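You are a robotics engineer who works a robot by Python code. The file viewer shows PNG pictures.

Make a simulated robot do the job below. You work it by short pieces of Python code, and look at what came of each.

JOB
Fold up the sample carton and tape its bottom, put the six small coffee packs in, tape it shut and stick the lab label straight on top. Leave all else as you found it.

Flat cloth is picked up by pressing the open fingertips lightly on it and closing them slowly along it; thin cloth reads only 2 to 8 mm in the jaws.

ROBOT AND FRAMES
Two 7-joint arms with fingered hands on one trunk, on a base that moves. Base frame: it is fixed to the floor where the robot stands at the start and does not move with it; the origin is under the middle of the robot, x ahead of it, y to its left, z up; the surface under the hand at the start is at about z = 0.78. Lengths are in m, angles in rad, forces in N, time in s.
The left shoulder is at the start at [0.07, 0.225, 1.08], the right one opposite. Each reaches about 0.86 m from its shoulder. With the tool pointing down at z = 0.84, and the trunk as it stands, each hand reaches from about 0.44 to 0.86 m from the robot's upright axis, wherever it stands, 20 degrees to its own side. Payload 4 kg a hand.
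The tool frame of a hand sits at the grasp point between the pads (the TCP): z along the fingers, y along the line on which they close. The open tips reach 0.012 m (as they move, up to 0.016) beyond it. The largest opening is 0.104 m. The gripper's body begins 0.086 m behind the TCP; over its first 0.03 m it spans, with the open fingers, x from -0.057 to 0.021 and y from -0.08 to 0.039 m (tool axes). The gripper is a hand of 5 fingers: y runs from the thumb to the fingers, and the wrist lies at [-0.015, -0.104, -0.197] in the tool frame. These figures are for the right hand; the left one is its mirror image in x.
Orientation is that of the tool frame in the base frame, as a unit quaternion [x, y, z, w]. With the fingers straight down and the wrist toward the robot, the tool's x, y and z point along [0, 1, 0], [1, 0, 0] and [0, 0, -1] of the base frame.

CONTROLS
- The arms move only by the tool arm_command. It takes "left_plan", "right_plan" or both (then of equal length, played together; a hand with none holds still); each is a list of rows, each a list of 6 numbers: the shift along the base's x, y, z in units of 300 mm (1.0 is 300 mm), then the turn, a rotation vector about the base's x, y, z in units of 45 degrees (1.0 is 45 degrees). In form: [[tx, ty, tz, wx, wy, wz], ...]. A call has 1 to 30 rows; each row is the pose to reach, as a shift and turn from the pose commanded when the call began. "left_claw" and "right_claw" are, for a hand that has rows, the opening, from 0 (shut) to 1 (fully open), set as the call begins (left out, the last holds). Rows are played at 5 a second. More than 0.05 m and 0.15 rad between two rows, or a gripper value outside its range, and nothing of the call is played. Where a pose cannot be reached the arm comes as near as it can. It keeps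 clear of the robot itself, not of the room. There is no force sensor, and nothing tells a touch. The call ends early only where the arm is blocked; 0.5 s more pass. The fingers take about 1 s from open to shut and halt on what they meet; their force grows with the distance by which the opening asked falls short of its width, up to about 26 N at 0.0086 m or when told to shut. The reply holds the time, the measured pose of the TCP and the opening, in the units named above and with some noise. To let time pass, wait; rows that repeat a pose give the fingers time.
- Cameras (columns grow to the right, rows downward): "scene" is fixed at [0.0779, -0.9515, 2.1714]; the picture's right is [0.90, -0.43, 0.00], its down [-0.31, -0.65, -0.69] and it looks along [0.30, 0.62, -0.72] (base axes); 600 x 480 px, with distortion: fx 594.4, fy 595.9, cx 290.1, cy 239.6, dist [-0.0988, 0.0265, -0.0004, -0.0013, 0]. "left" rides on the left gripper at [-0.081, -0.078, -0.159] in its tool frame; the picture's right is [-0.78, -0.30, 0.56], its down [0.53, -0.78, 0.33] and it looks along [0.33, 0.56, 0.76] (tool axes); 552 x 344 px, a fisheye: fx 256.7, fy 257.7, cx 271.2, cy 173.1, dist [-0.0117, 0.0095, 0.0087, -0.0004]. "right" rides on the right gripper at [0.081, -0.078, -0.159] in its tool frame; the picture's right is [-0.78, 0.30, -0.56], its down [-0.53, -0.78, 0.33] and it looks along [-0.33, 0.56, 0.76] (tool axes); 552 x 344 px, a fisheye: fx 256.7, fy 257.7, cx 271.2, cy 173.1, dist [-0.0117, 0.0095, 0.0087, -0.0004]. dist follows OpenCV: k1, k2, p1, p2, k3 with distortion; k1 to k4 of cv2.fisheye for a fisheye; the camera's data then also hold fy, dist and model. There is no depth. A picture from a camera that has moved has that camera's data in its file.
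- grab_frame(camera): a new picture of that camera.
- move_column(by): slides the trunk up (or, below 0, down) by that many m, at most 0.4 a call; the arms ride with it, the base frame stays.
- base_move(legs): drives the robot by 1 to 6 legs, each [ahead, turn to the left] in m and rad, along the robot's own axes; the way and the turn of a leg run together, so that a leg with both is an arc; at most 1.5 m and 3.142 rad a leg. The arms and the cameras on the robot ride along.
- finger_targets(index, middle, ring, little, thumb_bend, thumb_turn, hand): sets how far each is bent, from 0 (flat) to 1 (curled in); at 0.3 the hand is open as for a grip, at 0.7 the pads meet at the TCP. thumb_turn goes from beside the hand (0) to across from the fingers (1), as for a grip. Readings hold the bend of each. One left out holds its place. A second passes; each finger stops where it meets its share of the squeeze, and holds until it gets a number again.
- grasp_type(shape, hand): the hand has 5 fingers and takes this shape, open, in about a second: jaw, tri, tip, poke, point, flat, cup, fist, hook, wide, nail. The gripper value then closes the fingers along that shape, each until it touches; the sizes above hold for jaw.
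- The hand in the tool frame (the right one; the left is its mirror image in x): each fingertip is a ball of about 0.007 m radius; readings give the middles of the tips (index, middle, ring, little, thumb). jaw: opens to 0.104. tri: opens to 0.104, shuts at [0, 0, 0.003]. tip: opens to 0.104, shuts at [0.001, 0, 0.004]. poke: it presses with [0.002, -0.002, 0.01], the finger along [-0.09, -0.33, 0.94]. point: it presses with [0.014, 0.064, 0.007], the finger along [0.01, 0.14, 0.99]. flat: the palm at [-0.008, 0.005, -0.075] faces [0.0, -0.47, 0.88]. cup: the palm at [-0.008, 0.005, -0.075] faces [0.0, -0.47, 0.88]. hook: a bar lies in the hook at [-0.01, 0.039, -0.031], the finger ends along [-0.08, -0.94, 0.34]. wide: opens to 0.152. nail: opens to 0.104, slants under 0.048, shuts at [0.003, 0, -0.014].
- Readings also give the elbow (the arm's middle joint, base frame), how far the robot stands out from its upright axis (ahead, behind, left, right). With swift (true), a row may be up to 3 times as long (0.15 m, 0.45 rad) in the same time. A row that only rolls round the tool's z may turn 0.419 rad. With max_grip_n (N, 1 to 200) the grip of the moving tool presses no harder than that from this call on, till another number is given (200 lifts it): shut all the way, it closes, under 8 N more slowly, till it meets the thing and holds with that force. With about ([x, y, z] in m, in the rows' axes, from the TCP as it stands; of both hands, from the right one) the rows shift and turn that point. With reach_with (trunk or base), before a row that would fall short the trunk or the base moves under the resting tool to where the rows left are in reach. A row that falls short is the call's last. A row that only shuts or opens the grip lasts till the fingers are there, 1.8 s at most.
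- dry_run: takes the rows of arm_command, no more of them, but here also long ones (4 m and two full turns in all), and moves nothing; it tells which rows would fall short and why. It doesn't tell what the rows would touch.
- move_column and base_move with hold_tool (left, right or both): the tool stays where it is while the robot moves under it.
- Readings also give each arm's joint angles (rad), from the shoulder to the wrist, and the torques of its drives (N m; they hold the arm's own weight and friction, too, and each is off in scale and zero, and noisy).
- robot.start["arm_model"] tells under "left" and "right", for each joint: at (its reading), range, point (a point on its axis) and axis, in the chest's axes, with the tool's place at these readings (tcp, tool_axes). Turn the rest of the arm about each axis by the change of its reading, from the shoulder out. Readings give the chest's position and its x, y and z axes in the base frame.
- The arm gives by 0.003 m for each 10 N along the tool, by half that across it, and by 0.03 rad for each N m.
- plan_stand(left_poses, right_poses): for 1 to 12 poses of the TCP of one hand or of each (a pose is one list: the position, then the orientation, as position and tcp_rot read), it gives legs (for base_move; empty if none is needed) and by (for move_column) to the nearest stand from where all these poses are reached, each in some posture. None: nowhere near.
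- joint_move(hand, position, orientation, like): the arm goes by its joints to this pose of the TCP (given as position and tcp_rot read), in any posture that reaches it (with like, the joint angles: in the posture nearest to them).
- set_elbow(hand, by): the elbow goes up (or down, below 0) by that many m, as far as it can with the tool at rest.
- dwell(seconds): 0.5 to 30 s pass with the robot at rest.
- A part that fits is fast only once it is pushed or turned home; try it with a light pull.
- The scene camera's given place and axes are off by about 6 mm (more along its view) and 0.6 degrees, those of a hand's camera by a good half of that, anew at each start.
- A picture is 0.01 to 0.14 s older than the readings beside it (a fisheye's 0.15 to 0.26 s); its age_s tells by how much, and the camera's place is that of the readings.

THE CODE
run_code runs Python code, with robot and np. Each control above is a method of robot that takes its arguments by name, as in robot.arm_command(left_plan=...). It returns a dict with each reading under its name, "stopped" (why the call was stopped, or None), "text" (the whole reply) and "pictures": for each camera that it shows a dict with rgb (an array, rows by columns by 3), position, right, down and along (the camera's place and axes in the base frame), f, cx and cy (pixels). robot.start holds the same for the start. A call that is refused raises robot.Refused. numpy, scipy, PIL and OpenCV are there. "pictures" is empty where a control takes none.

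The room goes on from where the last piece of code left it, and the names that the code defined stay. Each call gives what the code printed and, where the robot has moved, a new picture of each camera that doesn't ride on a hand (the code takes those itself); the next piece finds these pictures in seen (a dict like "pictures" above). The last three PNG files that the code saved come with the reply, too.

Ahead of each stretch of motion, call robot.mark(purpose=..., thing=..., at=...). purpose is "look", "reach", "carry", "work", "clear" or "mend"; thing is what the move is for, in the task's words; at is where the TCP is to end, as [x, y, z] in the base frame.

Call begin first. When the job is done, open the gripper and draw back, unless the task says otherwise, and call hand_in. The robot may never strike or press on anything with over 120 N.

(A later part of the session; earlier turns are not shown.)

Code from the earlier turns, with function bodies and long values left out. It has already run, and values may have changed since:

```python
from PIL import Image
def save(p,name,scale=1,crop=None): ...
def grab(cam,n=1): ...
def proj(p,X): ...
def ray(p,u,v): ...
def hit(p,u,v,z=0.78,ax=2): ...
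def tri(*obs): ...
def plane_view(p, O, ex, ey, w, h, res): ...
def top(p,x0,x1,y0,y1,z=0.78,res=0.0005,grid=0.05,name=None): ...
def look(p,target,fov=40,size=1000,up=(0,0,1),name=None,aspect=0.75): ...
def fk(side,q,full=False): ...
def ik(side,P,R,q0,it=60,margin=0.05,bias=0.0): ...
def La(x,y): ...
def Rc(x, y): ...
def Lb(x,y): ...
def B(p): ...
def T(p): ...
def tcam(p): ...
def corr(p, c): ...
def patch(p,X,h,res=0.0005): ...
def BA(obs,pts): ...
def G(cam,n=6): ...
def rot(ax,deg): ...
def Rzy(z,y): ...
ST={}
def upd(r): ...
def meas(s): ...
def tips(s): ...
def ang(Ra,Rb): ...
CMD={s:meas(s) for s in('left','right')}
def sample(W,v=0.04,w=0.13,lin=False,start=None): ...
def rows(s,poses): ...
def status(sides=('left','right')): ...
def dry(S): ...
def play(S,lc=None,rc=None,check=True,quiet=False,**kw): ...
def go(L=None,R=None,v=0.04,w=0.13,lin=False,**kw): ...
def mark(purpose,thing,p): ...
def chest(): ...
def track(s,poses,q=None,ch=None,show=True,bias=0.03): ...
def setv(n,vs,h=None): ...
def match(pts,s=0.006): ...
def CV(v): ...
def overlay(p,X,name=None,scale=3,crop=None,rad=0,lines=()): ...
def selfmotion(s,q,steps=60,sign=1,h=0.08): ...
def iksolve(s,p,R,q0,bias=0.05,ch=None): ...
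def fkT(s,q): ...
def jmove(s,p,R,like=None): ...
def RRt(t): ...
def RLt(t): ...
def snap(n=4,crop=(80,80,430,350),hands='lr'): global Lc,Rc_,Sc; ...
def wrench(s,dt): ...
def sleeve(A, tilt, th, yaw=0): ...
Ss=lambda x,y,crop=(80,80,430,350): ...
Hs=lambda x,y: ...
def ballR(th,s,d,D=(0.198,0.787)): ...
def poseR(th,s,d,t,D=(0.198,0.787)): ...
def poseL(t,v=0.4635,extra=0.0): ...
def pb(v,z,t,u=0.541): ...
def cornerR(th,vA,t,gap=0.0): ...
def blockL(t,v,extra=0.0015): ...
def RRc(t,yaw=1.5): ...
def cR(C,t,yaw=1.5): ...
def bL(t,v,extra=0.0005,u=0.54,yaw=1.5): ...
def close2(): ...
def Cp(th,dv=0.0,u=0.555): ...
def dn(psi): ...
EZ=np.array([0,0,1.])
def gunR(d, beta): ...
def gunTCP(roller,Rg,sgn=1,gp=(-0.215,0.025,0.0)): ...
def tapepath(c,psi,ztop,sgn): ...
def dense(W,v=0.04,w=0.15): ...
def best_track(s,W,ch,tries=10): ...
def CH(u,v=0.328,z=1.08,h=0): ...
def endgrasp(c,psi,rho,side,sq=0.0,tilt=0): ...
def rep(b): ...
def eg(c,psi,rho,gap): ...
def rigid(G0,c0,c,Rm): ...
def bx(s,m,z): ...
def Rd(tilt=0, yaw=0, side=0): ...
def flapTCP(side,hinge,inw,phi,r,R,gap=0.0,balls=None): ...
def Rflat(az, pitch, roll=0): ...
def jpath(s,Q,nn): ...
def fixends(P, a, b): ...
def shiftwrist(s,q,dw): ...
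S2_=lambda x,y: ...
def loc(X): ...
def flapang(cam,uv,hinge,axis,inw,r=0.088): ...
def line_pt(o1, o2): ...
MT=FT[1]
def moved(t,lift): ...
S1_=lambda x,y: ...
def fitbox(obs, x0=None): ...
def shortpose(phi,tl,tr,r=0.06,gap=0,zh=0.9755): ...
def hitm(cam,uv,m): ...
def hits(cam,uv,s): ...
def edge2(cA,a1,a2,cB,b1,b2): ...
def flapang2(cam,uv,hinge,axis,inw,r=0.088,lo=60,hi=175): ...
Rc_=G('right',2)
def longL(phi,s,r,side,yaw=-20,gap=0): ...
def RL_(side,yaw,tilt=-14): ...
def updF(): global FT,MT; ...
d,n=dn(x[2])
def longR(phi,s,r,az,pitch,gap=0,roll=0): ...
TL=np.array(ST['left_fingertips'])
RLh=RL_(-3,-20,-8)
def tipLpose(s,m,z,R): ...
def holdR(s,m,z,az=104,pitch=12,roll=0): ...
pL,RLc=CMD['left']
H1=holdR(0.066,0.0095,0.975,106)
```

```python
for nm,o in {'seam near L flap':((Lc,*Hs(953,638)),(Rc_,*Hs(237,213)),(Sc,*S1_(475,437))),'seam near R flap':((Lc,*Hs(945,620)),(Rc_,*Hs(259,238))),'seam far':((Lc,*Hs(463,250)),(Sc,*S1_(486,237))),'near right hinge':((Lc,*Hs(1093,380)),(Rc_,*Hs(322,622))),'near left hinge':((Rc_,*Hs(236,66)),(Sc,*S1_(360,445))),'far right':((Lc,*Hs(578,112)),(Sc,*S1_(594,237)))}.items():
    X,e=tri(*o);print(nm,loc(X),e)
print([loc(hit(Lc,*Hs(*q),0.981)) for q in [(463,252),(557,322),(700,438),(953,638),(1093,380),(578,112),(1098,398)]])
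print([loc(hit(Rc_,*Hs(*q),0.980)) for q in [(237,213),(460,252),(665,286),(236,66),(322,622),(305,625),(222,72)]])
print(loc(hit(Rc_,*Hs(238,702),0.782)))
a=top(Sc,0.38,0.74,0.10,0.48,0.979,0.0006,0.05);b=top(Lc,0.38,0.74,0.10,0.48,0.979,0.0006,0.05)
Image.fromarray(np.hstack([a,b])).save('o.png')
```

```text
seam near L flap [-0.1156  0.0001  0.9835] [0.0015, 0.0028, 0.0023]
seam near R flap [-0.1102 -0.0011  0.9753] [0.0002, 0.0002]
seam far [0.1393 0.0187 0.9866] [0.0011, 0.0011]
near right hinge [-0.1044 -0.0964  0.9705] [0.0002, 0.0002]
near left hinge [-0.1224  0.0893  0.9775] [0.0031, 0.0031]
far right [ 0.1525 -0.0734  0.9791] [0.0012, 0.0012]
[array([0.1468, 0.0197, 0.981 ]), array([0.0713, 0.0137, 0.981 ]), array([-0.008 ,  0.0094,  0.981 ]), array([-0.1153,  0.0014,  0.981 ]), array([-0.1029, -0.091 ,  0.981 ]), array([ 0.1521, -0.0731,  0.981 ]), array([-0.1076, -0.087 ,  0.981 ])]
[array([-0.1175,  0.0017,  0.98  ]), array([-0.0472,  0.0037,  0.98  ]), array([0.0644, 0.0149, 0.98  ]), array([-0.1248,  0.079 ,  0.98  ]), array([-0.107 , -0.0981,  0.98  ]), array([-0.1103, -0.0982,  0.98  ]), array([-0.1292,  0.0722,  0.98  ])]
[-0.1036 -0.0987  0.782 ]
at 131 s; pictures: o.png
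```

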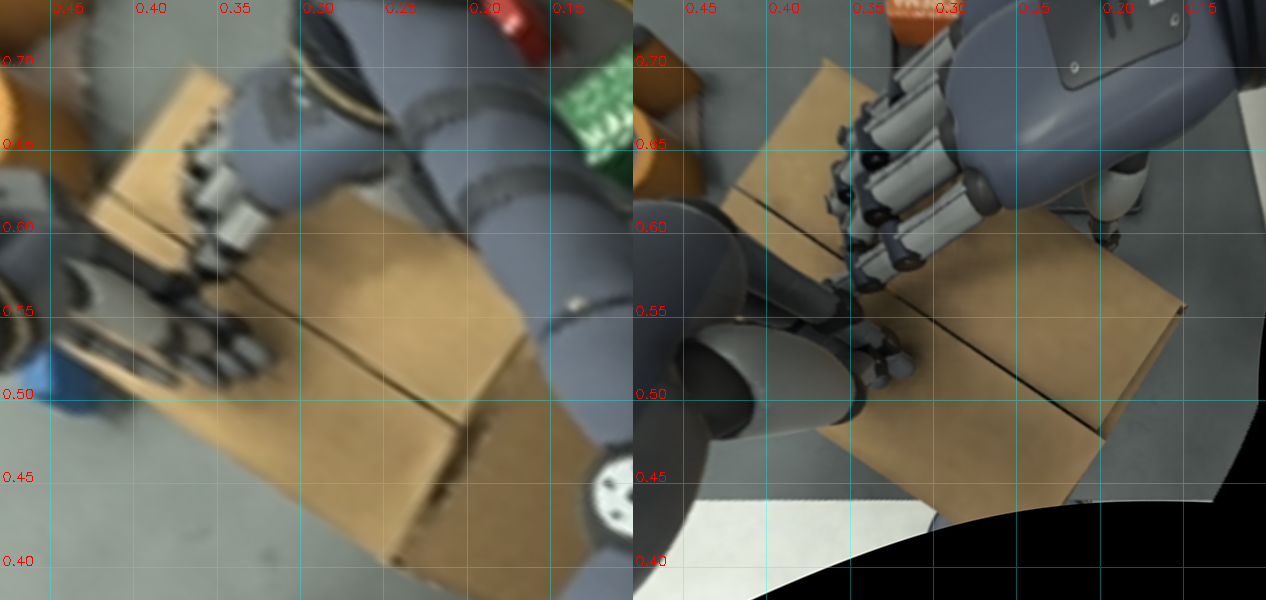

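```python
pL,RLc=CMD['left'];pR,RRc=CMD['right']
Rn=rot(n,-16)@RLc
tipm=pL+RLc@TL[1]
pL2=tipm-Rn@TL[1]-0.0035*EZ
print(loc(pL2+TL@Rn.T),loc(pL+TL@RLc.T))
bc=bx(0.0165,0.0095,0);d,n=dn(55.9)
pR1=pR+0.007*EZ-0.002*n
pR2=pR+0.007*EZ+0.0165*n+0.012*d
mark('work','long bottom flaps',pR2)
go(L=[(pL2,Rn)],R=[(pR1,RRc)],v=0.008,w=0.09)
print(loc(tips('right')),loc(tips('left')),ST['right_bend'])
go(R=[(pR2,RRc)],v=0.006)
print(loc(tips('right')),loc(tips('left')),ST['right_bend'])
snap()
```

```text
[[-0.0059  0.033   0.9791]
 [ 0.0064  0.0476  0.9775]
 [ 0.0144  0.0609  0.9818]
 [ 0.0205  0.0751  0.9937]
 [ 0.0113  0.0351  0.9858]] [[-0.005   0.033   0.9859]
 [ 0.0064  0.0476  0.981 ]
 [ 0.0153  0.0609  0.9829]
 [ 0.0244  0.0751  0.9927]
 [ 0.0134  0.0351  0.9877]]
left p [0.5199 0.3112 0.9834] err mm [-1.9 -1.   2.6] rot [-0.1  0.   0.1] w 0.0 q [ 2.22  0.12 -1.98  1.86  1.5  -1.62  2.24] elb [0.38 0.54 1.28]
right p [0.6007 0.2535 0.9537] err mm [ 1.3 -1.6 -0. ] rot [ 0.6 -0.1 -0.1] w 0.1558 q [ 1.55  0.35 -1.41  0.96  2.37 -1.45 -1.34] elb [ 0.38 -0.02  1.08]
[[ 0.0243  0.0064  1.0066]
 [ 0.0444 -0.0115  0.9861]
 [ 0.0581 -0.0271  0.9935]
 [ 0.0611 -0.0551  1.0058]
 [-0.0626 -0.1217  0.9356]] [[-0.0197  0.0251  0.9824]
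 [-0.0097  0.0396  0.9814]
 [-0.0003  0.0524  0.9843]
 [ 0.0067  0.0662  0.9962]
 [-0.0052  0.0269  0.9884]] [0.0, 0.11, 0.08, 0.05, 0.23, 1.0]
right p [0.5927 0.2737 0.9534] err mm [ 1.8 -1.7 -0.3] rot [ 0.3 -0.   0.2] w 0.1579 q [ 1.54  0.34 -1.4   1.    2.36 -1.41 -1.31] elb [ 0.38 -0.02  1.08]
[[ 0.0364  0.0246  1.006 ]
 [ 0.0569  0.0084  0.9862]
 [ 0.0701 -0.0088  0.9938]
 [ 0.0735 -0.0367  1.0052]
 [-0.0534 -0.1057  0.9374]] [[-0.0192  0.0251  0.9828]
 [-0.0082  0.0382  0.9825]
 [ 0.0003  0.0523  0.9848]
 [ 0.0073  0.066   0.9968]
 [-0.0047  0.0268  0.9888]] [0.0, 0.1, 0.08, 0.05, 0.18, 1.0]
at 133 s; pictures: scene, l.png, r.png, s.png
```

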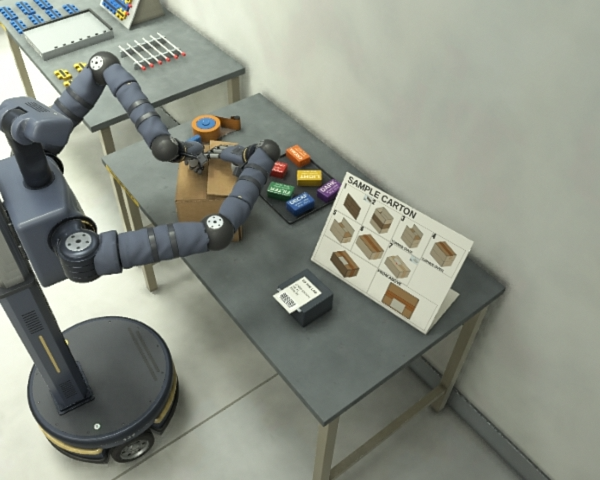

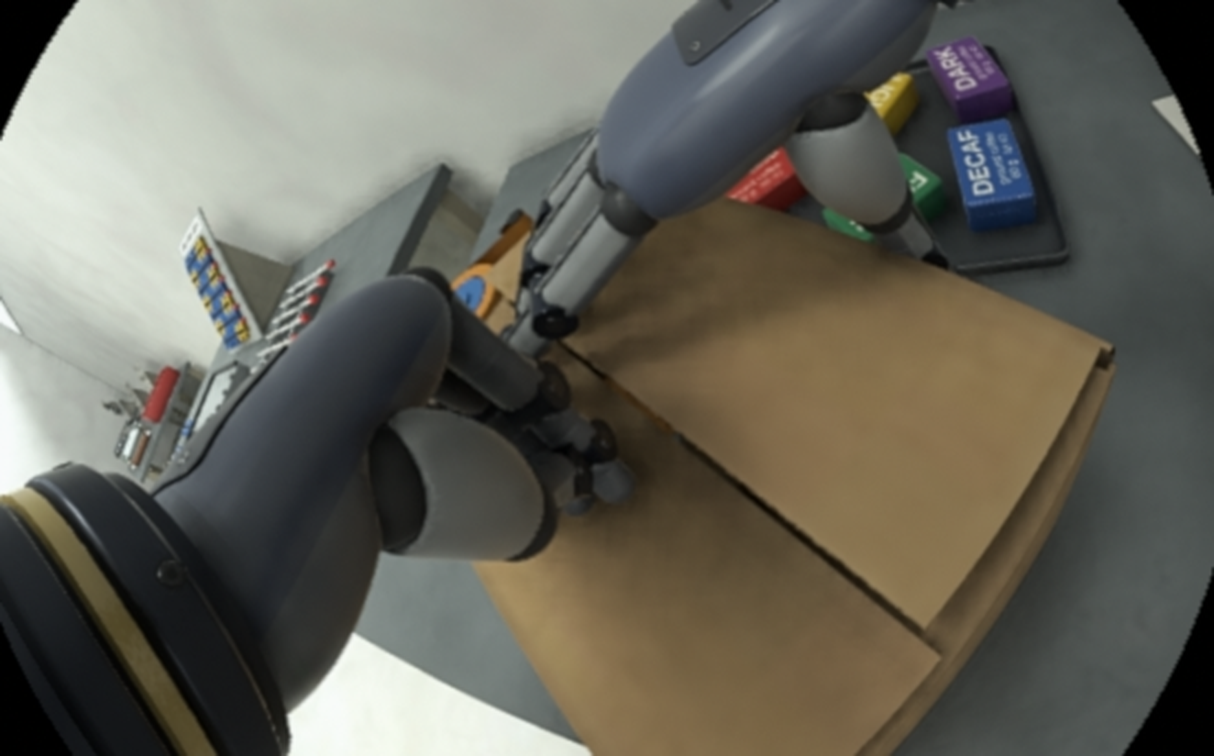

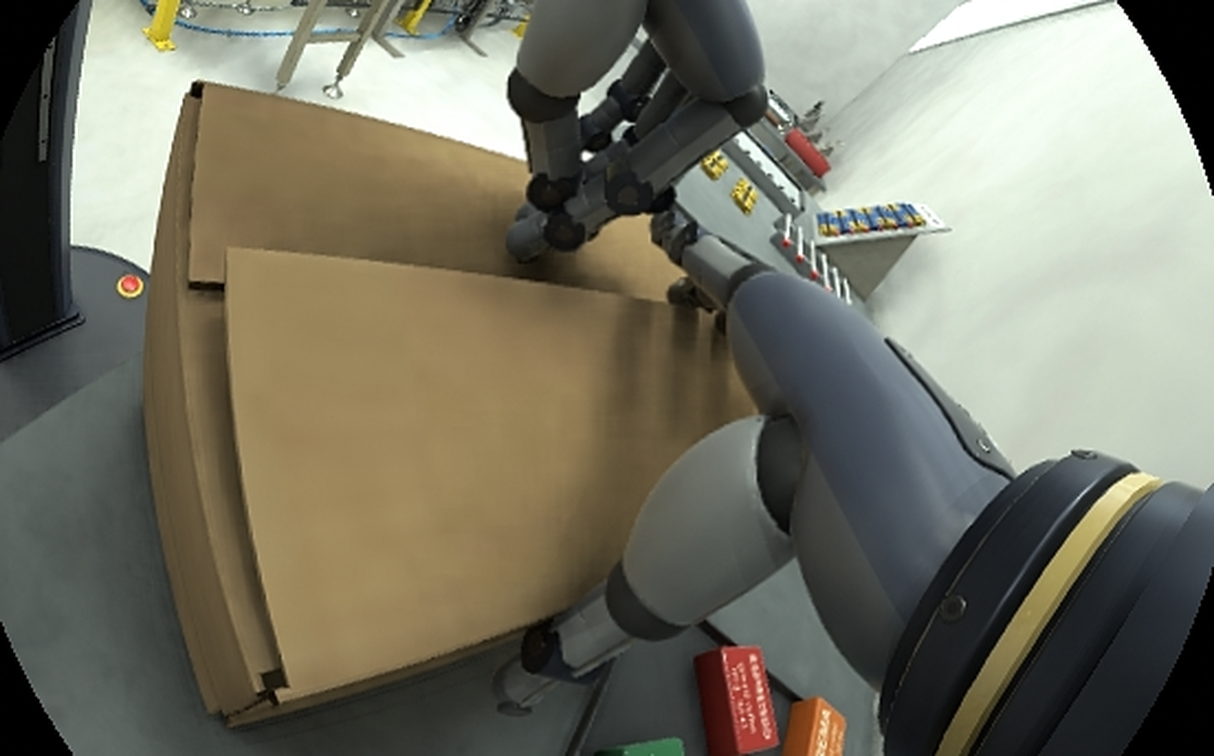

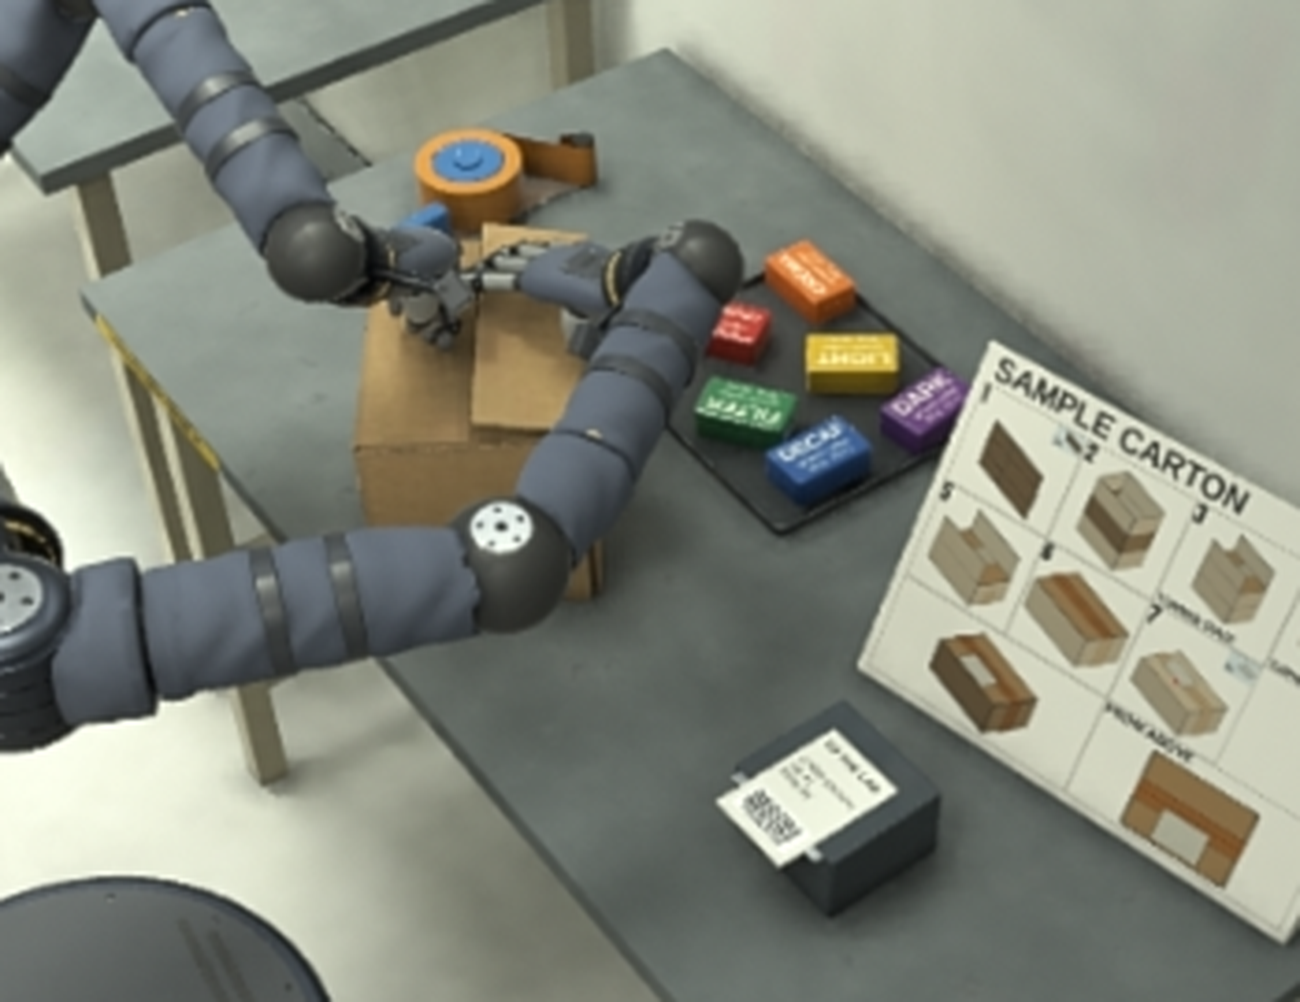

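```python
for nm,o in {'seam near L flap':((Lc,*Hs(939,657)),(Rc_,*Hs(189,282))),'seam near R flap':((Lc,*Hs(925,629)),(Rc_,*Hs(227,248)),(Sc,*S1_(472,424))),'seam far R':((Lc,*Hs(490,272)),(Sc,*S1_(484,224))),'near right hinge':((Lc,*Hs(1098,342)),(Rc_,*Hs(285,700))),'near left hinge':((Rc_,*Hs(205,83)),(Sc,*S1_(356,444)))}.items():
    X,e=tri(*o);print(nm,loc(X),e)
print([loc(hit(Lc,*Hs(*q),0.987)) for q in [(490,272),(560,340),(680,434),(800,534),(925,629)]])
print([loc(hit(Rc_,*Hs(*q),0.987)) for q in [(227,248),(450,270),(665,302)]])
print(loc(hit(Rc_,*Hs(226,725),0.782)),loc(hit(Sc,*S1_(598,598),0.782)))
o1=overlay(Rc_,tips('right'),None,6,(270,70,370,170),rad=0.007);o2=overlay(Lc,tips('right'),None,6,(200,100,300,200),rad=0.007)
Image.fromarray(np.hstack([o1,o2])).save('o.png')
```

```text
seam near L flap [-0.1316  0.0058  0.9706] [0.0016, 0.0016]
seam near R flap [-0.1247  0.0014  0.9908] [0.001, 0.0026, 0.0019]
seam far R [ 0.1238 -0.      0.9979] [0.0018, 0.0018]
near right hinge [-0.1239 -0.0944  0.9671] [0.0024, 0.0024]
near left hinge [-0.1327  0.0925  0.9793] [0.0026, 0.0026]
[array([ 0.1437, -0.0018,  0.987 ]), array([0.0529, 0.0033, 0.987 ]), array([-0.0279,  0.0027,  0.987 ]), array([-0.0813,  0.0034,  0.987 ]), array([-0.1238,  0.0022,  0.987 ])]
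[array([-0.126 ,  0.0026,  0.987 ]), array([-0.0609,  0.0037,  0.987 ]), array([0.0454, 0.0049, 0.987 ])]
[-0.1259 -0.0947  0.782 ] [-0.1179 -0.0884  0.782 ]
at 133 s; pictures: o.png
```

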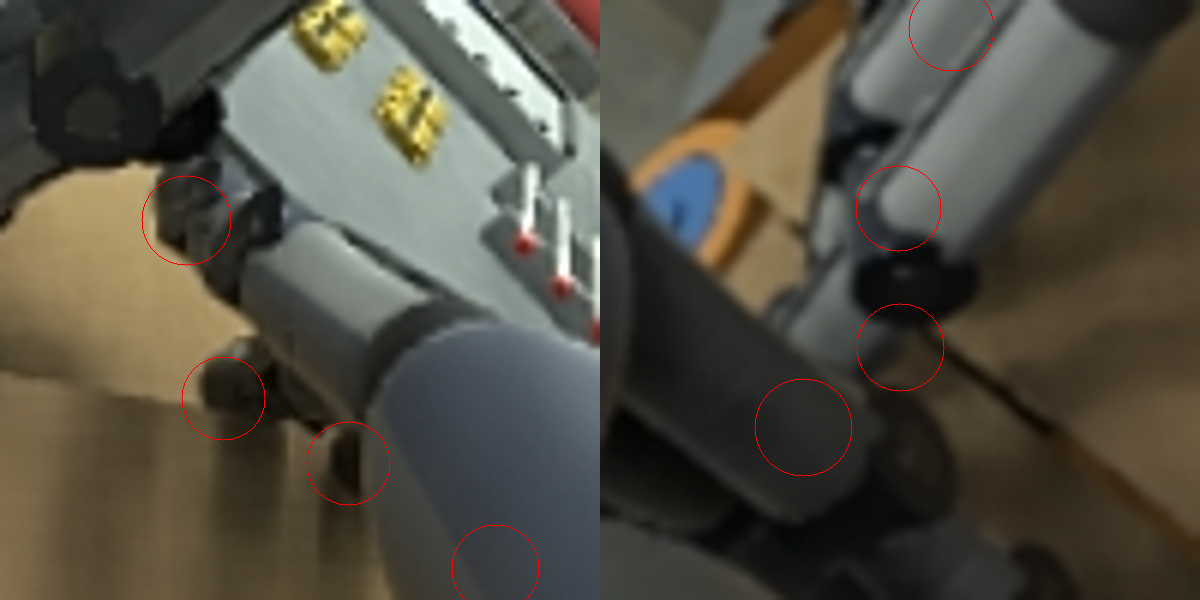

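```python
upd(robot.finger_targets(ring=0.14,thumb_bend=0.0,hand='right'))
print(loc(tips('right')),ST['right_bend'])
pR,RRc=CMD['right']
Rn=rot('z',3)@RRc;tp=pR+RRc@MT
pR3=tp+0.007*n+0.001*EZ-Rn@MT
mark('work','long bottom flaps',pR3)
go(R=[(pR3,Rn)],v=0.004,w=0.03)
print(loc(tips('right')),loc(tips('left')),ST['right_bend'])
snap()
```

```text
[[ 0.0375  0.0256  1.0058]
 [ 0.0577  0.0097  0.9863]
 [ 0.064  -0.0147  0.9807]
 [ 0.0749 -0.0355  1.005 ]
 [-0.0821 -0.0969  0.9447]] [0.0, 0.1, 0.18, 0.05, 0.0, 0.85]
right p [0.5914 0.2793 0.9543] err mm [ 1.6 -0.9 -0.4] rot [ 0.7 -0.2  0. ] w 0.1652 q [ 1.54  0.3  -1.4   0.96  2.36 -1.46 -1.35] elb [ 0.39 -0.01  1.08]
[[ 0.0361  0.0307  1.0072]
 [ 0.057   0.0156  0.9878]
 [ 0.0665 -0.0067  0.9849]
 [ 0.0762 -0.0287  1.0066]
 [-0.0766 -0.0941  0.9439]] [[-0.0193  0.025   0.9827]
 [-0.0086  0.0389  0.9815]
 [ 0.0001  0.0523  0.9847]
 [ 0.0071  0.066   0.9967]
 [-0.0049  0.0267  0.9887]] [0.0, 0.1, 0.16, 0.05, 0.02, 0.83]
at 135 s; pictures: scene, l.png, r.png, s.png
```

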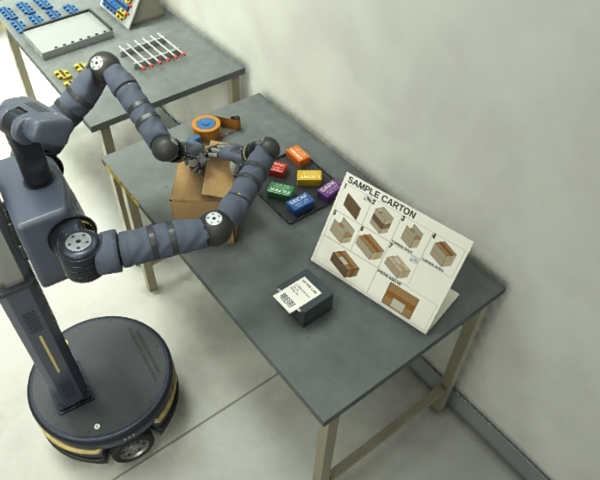

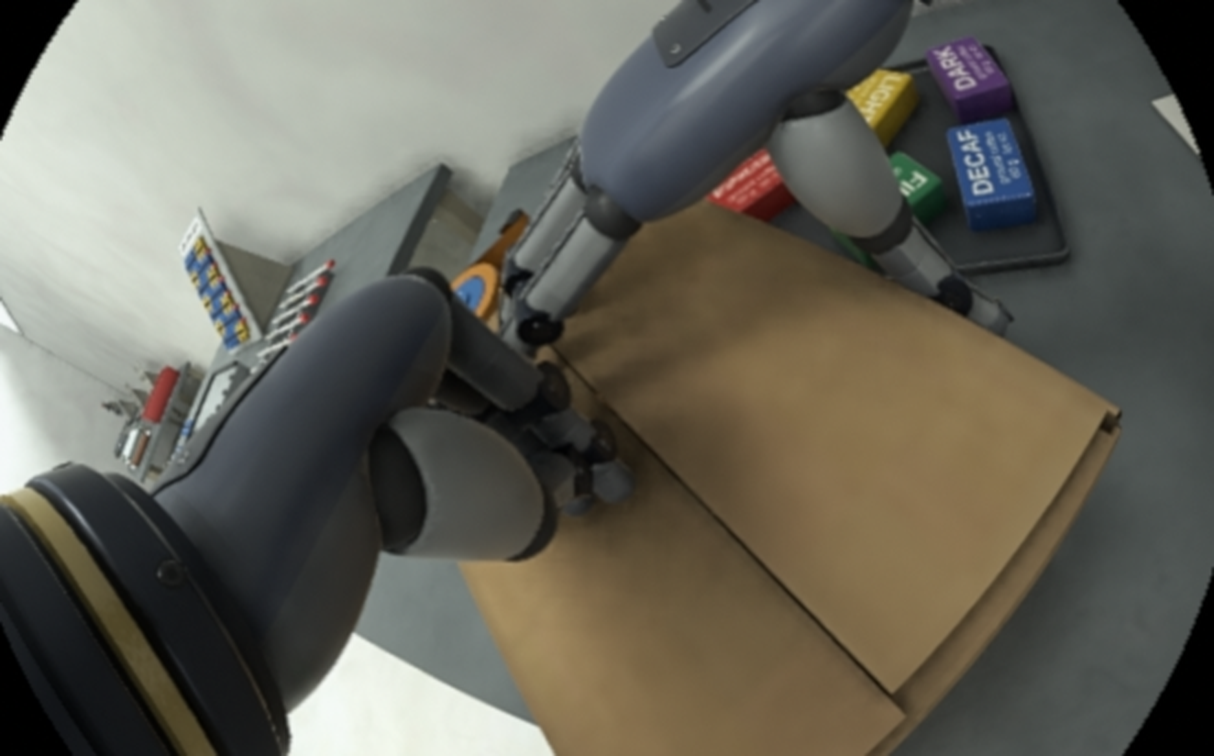

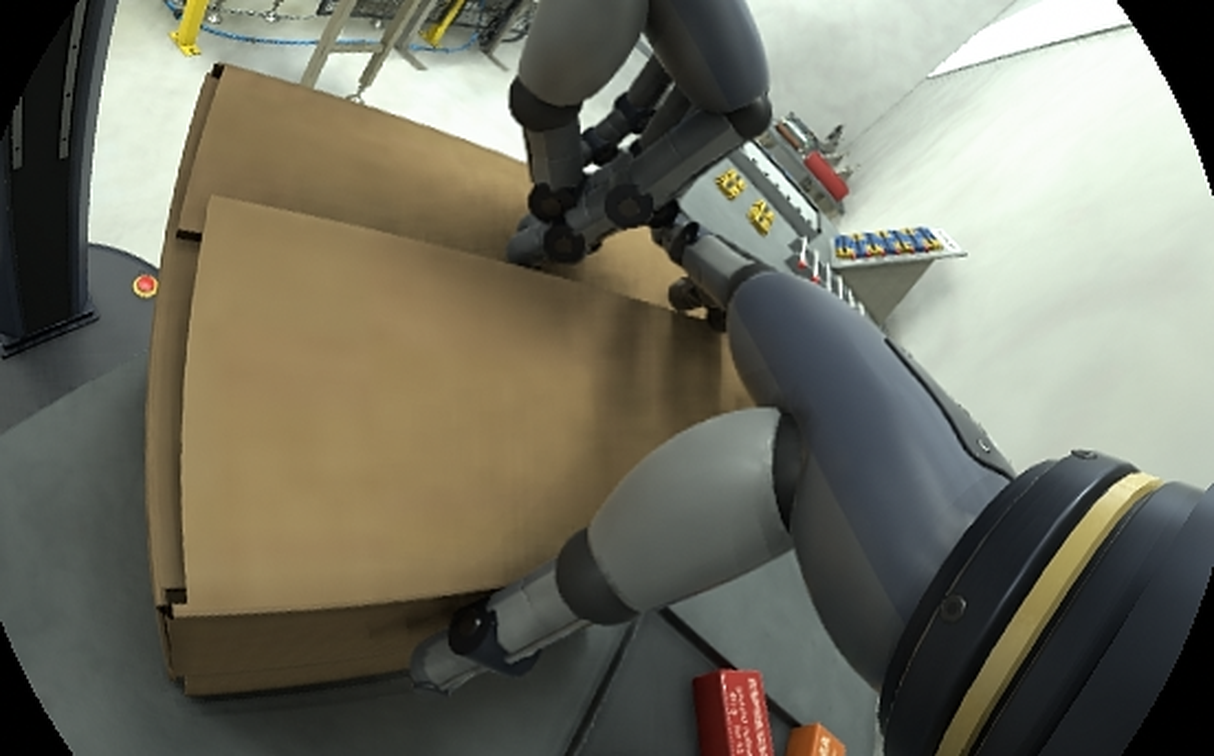

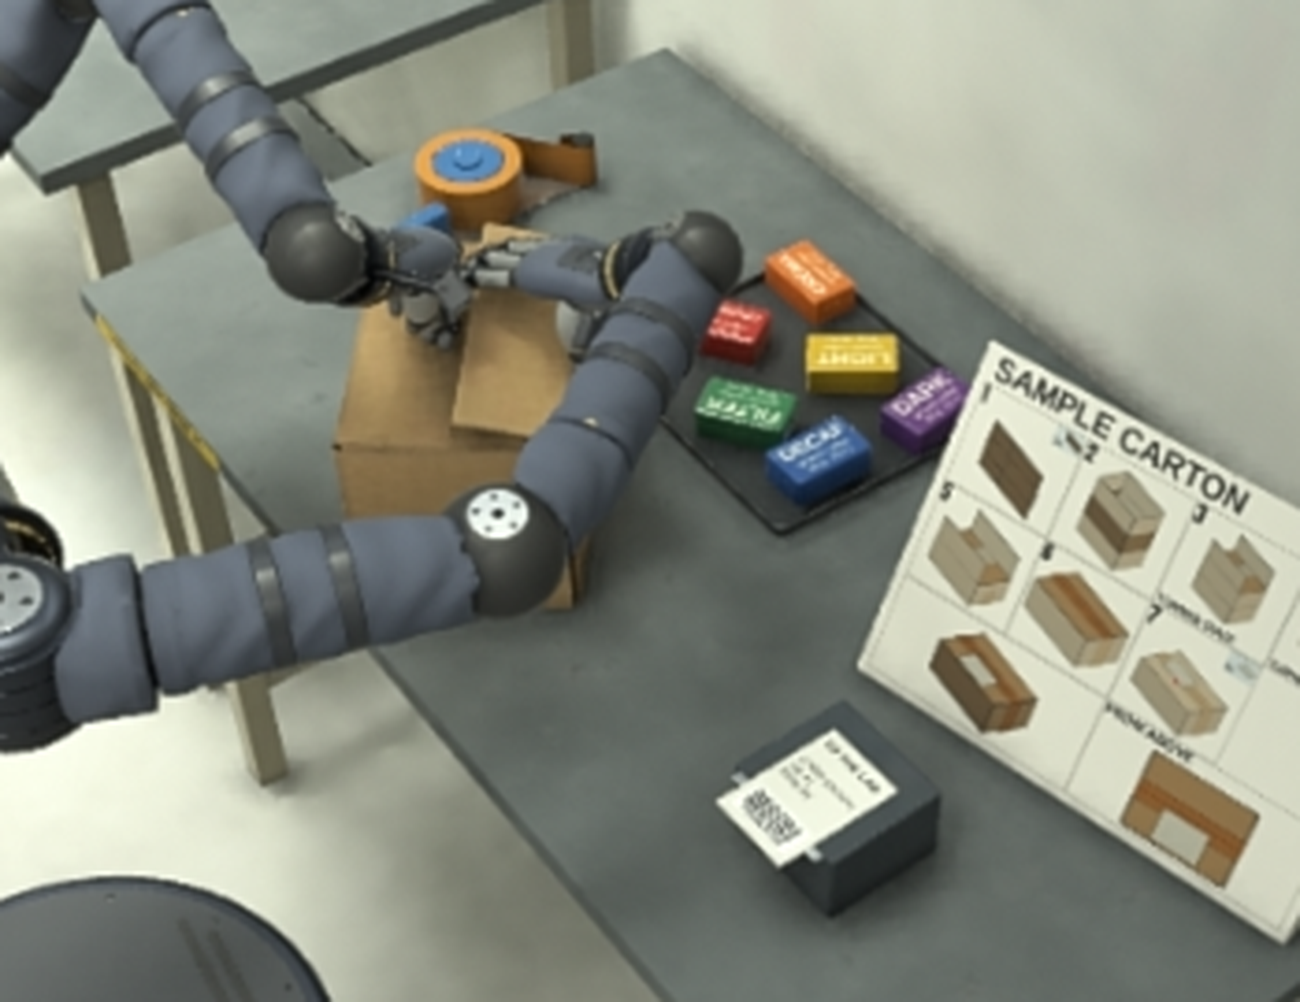

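```python
for nm,o in {'seam near L flap':((Lc,*Hs(905,716)),(Rc_,*Hs(177,229))),'seam near R flap':((Lc,*Hs(892,694)),(Rc_,*Hs(212,196)),(Sc,*S1_(453,425))),'near right hinge':((Lc,*Hs(1107,410)),(Rc_,*Hs(188,615))),'near left hinge':((Rc_,*Hs(224,66)),(Sc,*S1_(334,443)))}.items():
    X,e=tri(*o);print(nm,loc(X),e)
print([loc(hit(Lc,*Hs(*q),0.989)) for q in [(555,350),(680,482),(800,603),(892,694)]])
print([loc(hit(Rc_,*Hs(*q),0.989)) for q in [(212,196),(450,250),(705,320)]],loc(hit(Sc,*S1_(484,224),0.989)))
print(loc(hit(Rc_,*Hs(185,695),0.782)),loc(hit(Sc,*S1_(574,606),0.782)))
X,dr=edge2(Lc,Hs(555,350),Hs(892,694),Rc_,Hs(212,196),Hs(705,320));print('R flap edge',loc(X),dr@np.array([d,n,EZ]).T)
o1=overlay(Rc_,tips('right'),None,6,(270,70,370,170),rad=0.007);o2=overlay(Sc,tips('right'),None,12,(185,130,235,180),rad=0.007)
Image.fromarray(np.hstack([o1,o2])).save('o.png')
```

```text
seam near L flap [-0.1357  0.0228  0.9702] [0.0019, 0.0019]
seam near R flap [-0.1288  0.0162  0.9927] [0.0017, 0.0035, 0.0028]
near right hinge [-0.1348 -0.0763  0.9673] [0.0017, 0.0017]
near left hinge [-0.1303  0.1099  0.9775] [0.0035, 0.0035]
[array([0.0483, 0.0077, 0.989 ]), array([-0.0412,  0.0139,  0.989 ]), array([-0.0947,  0.0168,  0.989 ]), array([-0.1284,  0.0184,  0.989 ])]
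[array([-0.1305,  0.0162,  0.989 ]), array([-0.06  ,  0.0117,  0.989 ]), array([0.0678, 0.0045, 0.989 ])] [0.1367 0.0029 0.989 ]
[-0.1368 -0.079   0.782 ] [-0.1265 -0.0679  0.782 ]
R flap edge [0.0006 0.0109 0.987 ] [-0.9982  0.0604 -0.0014]
at 135 s; pictures: o.png
```

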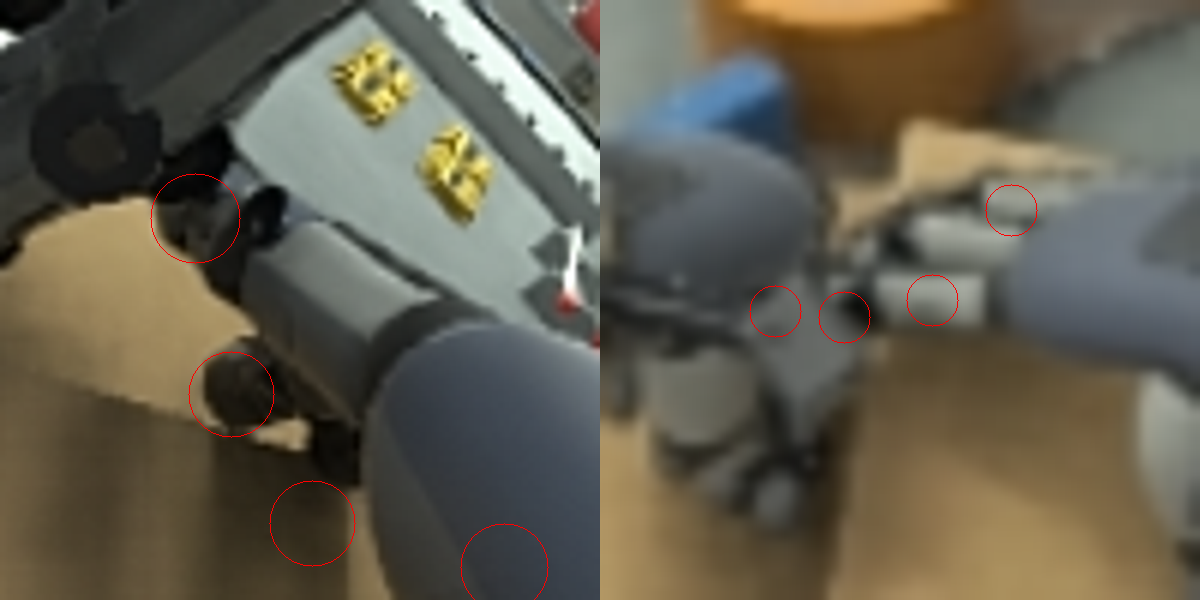

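```python
bc=bx(0.0,0.0125,0);d,n=dn(52.5)
pR,RRc=CMD['right'];pL,RLc=CMD['left']
piv=pR+RRc@np.array([0,-0.05,-0.05])
Rm=rot(RRc[:,0],3.0)
tp=pR+RRc@MT
print((piv+Rm@(tp-piv)-tp).round(4))
if (Rm@(tp-piv)-(tp-piv))[2]>0: Rm=Rm.T
pR4=piv+Rm@(pR-piv)+0.002*n;R4=Rm@RRc
print((pR4+R4@MT-tp).round(4))
mark('work','long bottom flaps',pR4)
go(R=[(pR4,R4),(pR4,R4)],L=[(pL,RLc),(pL+0.016*EZ-0.004*d,RLc)],v=0.004,w=0.03)
print(loc(tips('right')),loc(tips('left')),ST['right_bend'])
snap()
```

```text
[ 0.     -0.0001 -0.008 ]
[-0.0015  0.0011 -0.008 ]
left p [0.5172 0.3093 0.9974] err mm [-2.1  0.2  0.6] rot [-0.1  0.   0.1] w 0.0 q [ 2.24  0.12 -1.95  1.84  1.52 -1.64  2.22] elb [0.38 0.55 1.28]
right p [0.5895 0.279  0.9541] err mm [ 0.7 -0.7  2.6] rot [ 0.7 -0.2  0.4] w 0.1669 q [ 1.56  0.3  -1.41  0.98  2.33 -1.46 -1.33] elb [ 0.38 -0.01  1.09]
[[ 0.0345  0.0241  1.0025]
 [ 0.0575  0.0098  0.9846]
 [ 0.0689 -0.0021  0.9894]
 [ 0.0784 -0.0326  1.0032]
 [-0.0961 -0.0953  0.9626]] [[-0.0236  0.0124  0.9964]
 [-0.0138  0.0265  0.9953]
 [-0.0058  0.0408  0.9983]
 [ 0.0004  0.0549  1.0102]
 [-0.0092  0.0149  1.0024]] [0.0, 0.1, 0.07, 0.05, 0.0, 0.6]
at 137 s; pictures: scene, l.png, r.png, s.png
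```

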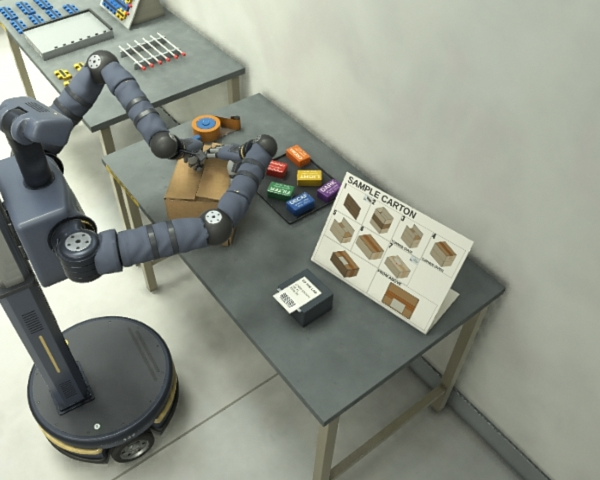

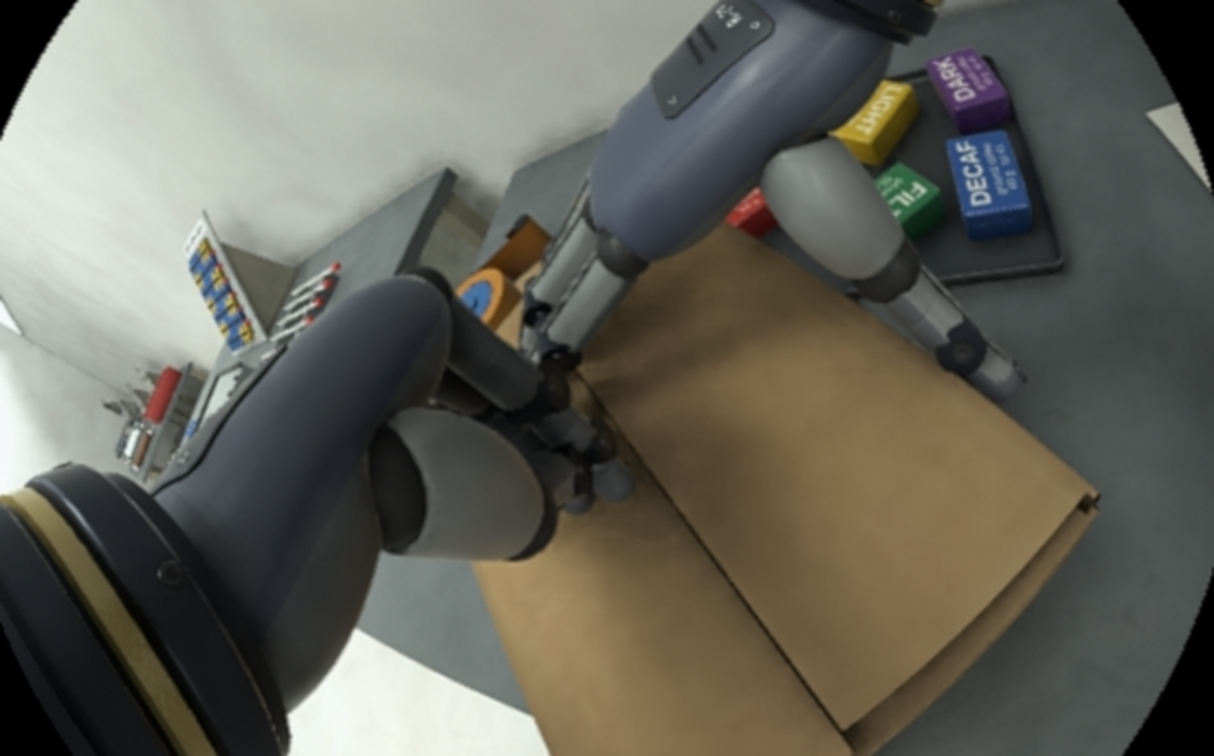

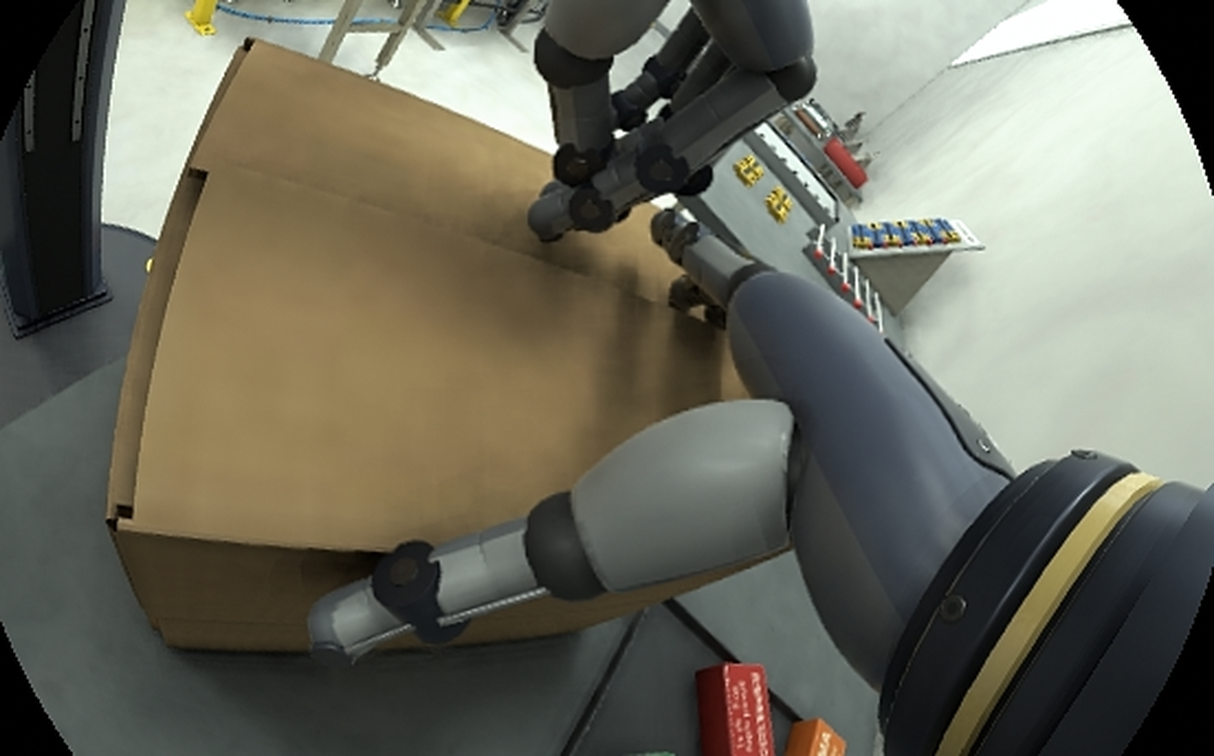

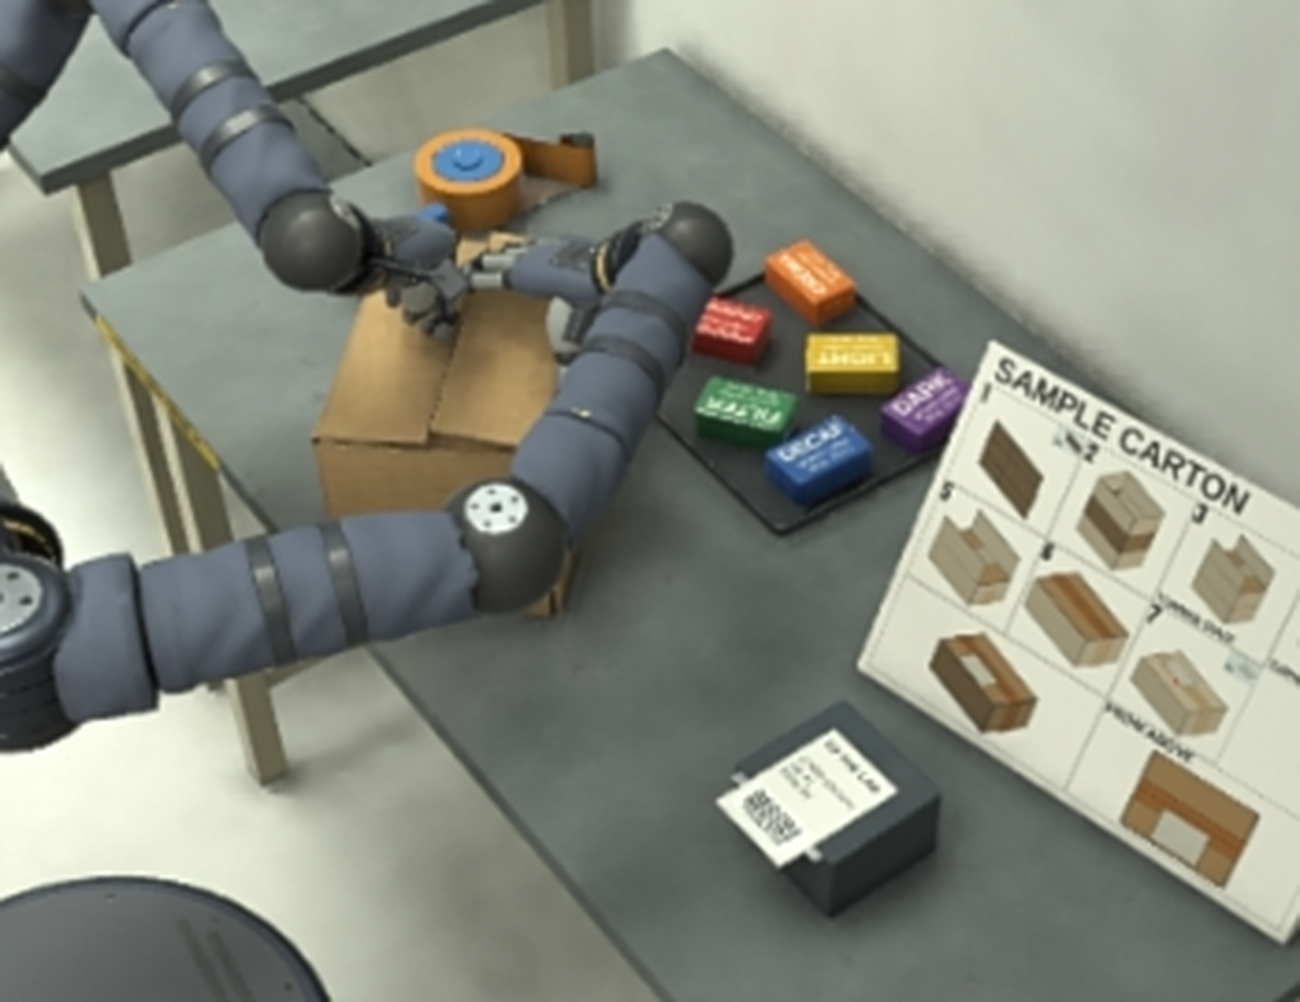

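```python
upd(robot.finger_targets(thumb_bend=0.17,thumb_turn=1.0,hand='right'))
print(loc(tips('right')),ST['right_bend'])
snap()
```

```text
[[ 0.035   0.0241  1.0032]
 [ 0.0588  0.0098  0.9848]
 [ 0.0683 -0.0031  0.9908]
 [ 0.0786 -0.0327  1.0037]
 [-0.0767 -0.0995  0.949 ]] [0.0, 0.1, 0.08, 0.05, 0.13, 0.71]
at 138 s; pictures: scene, l.png, r.png, s.png
```

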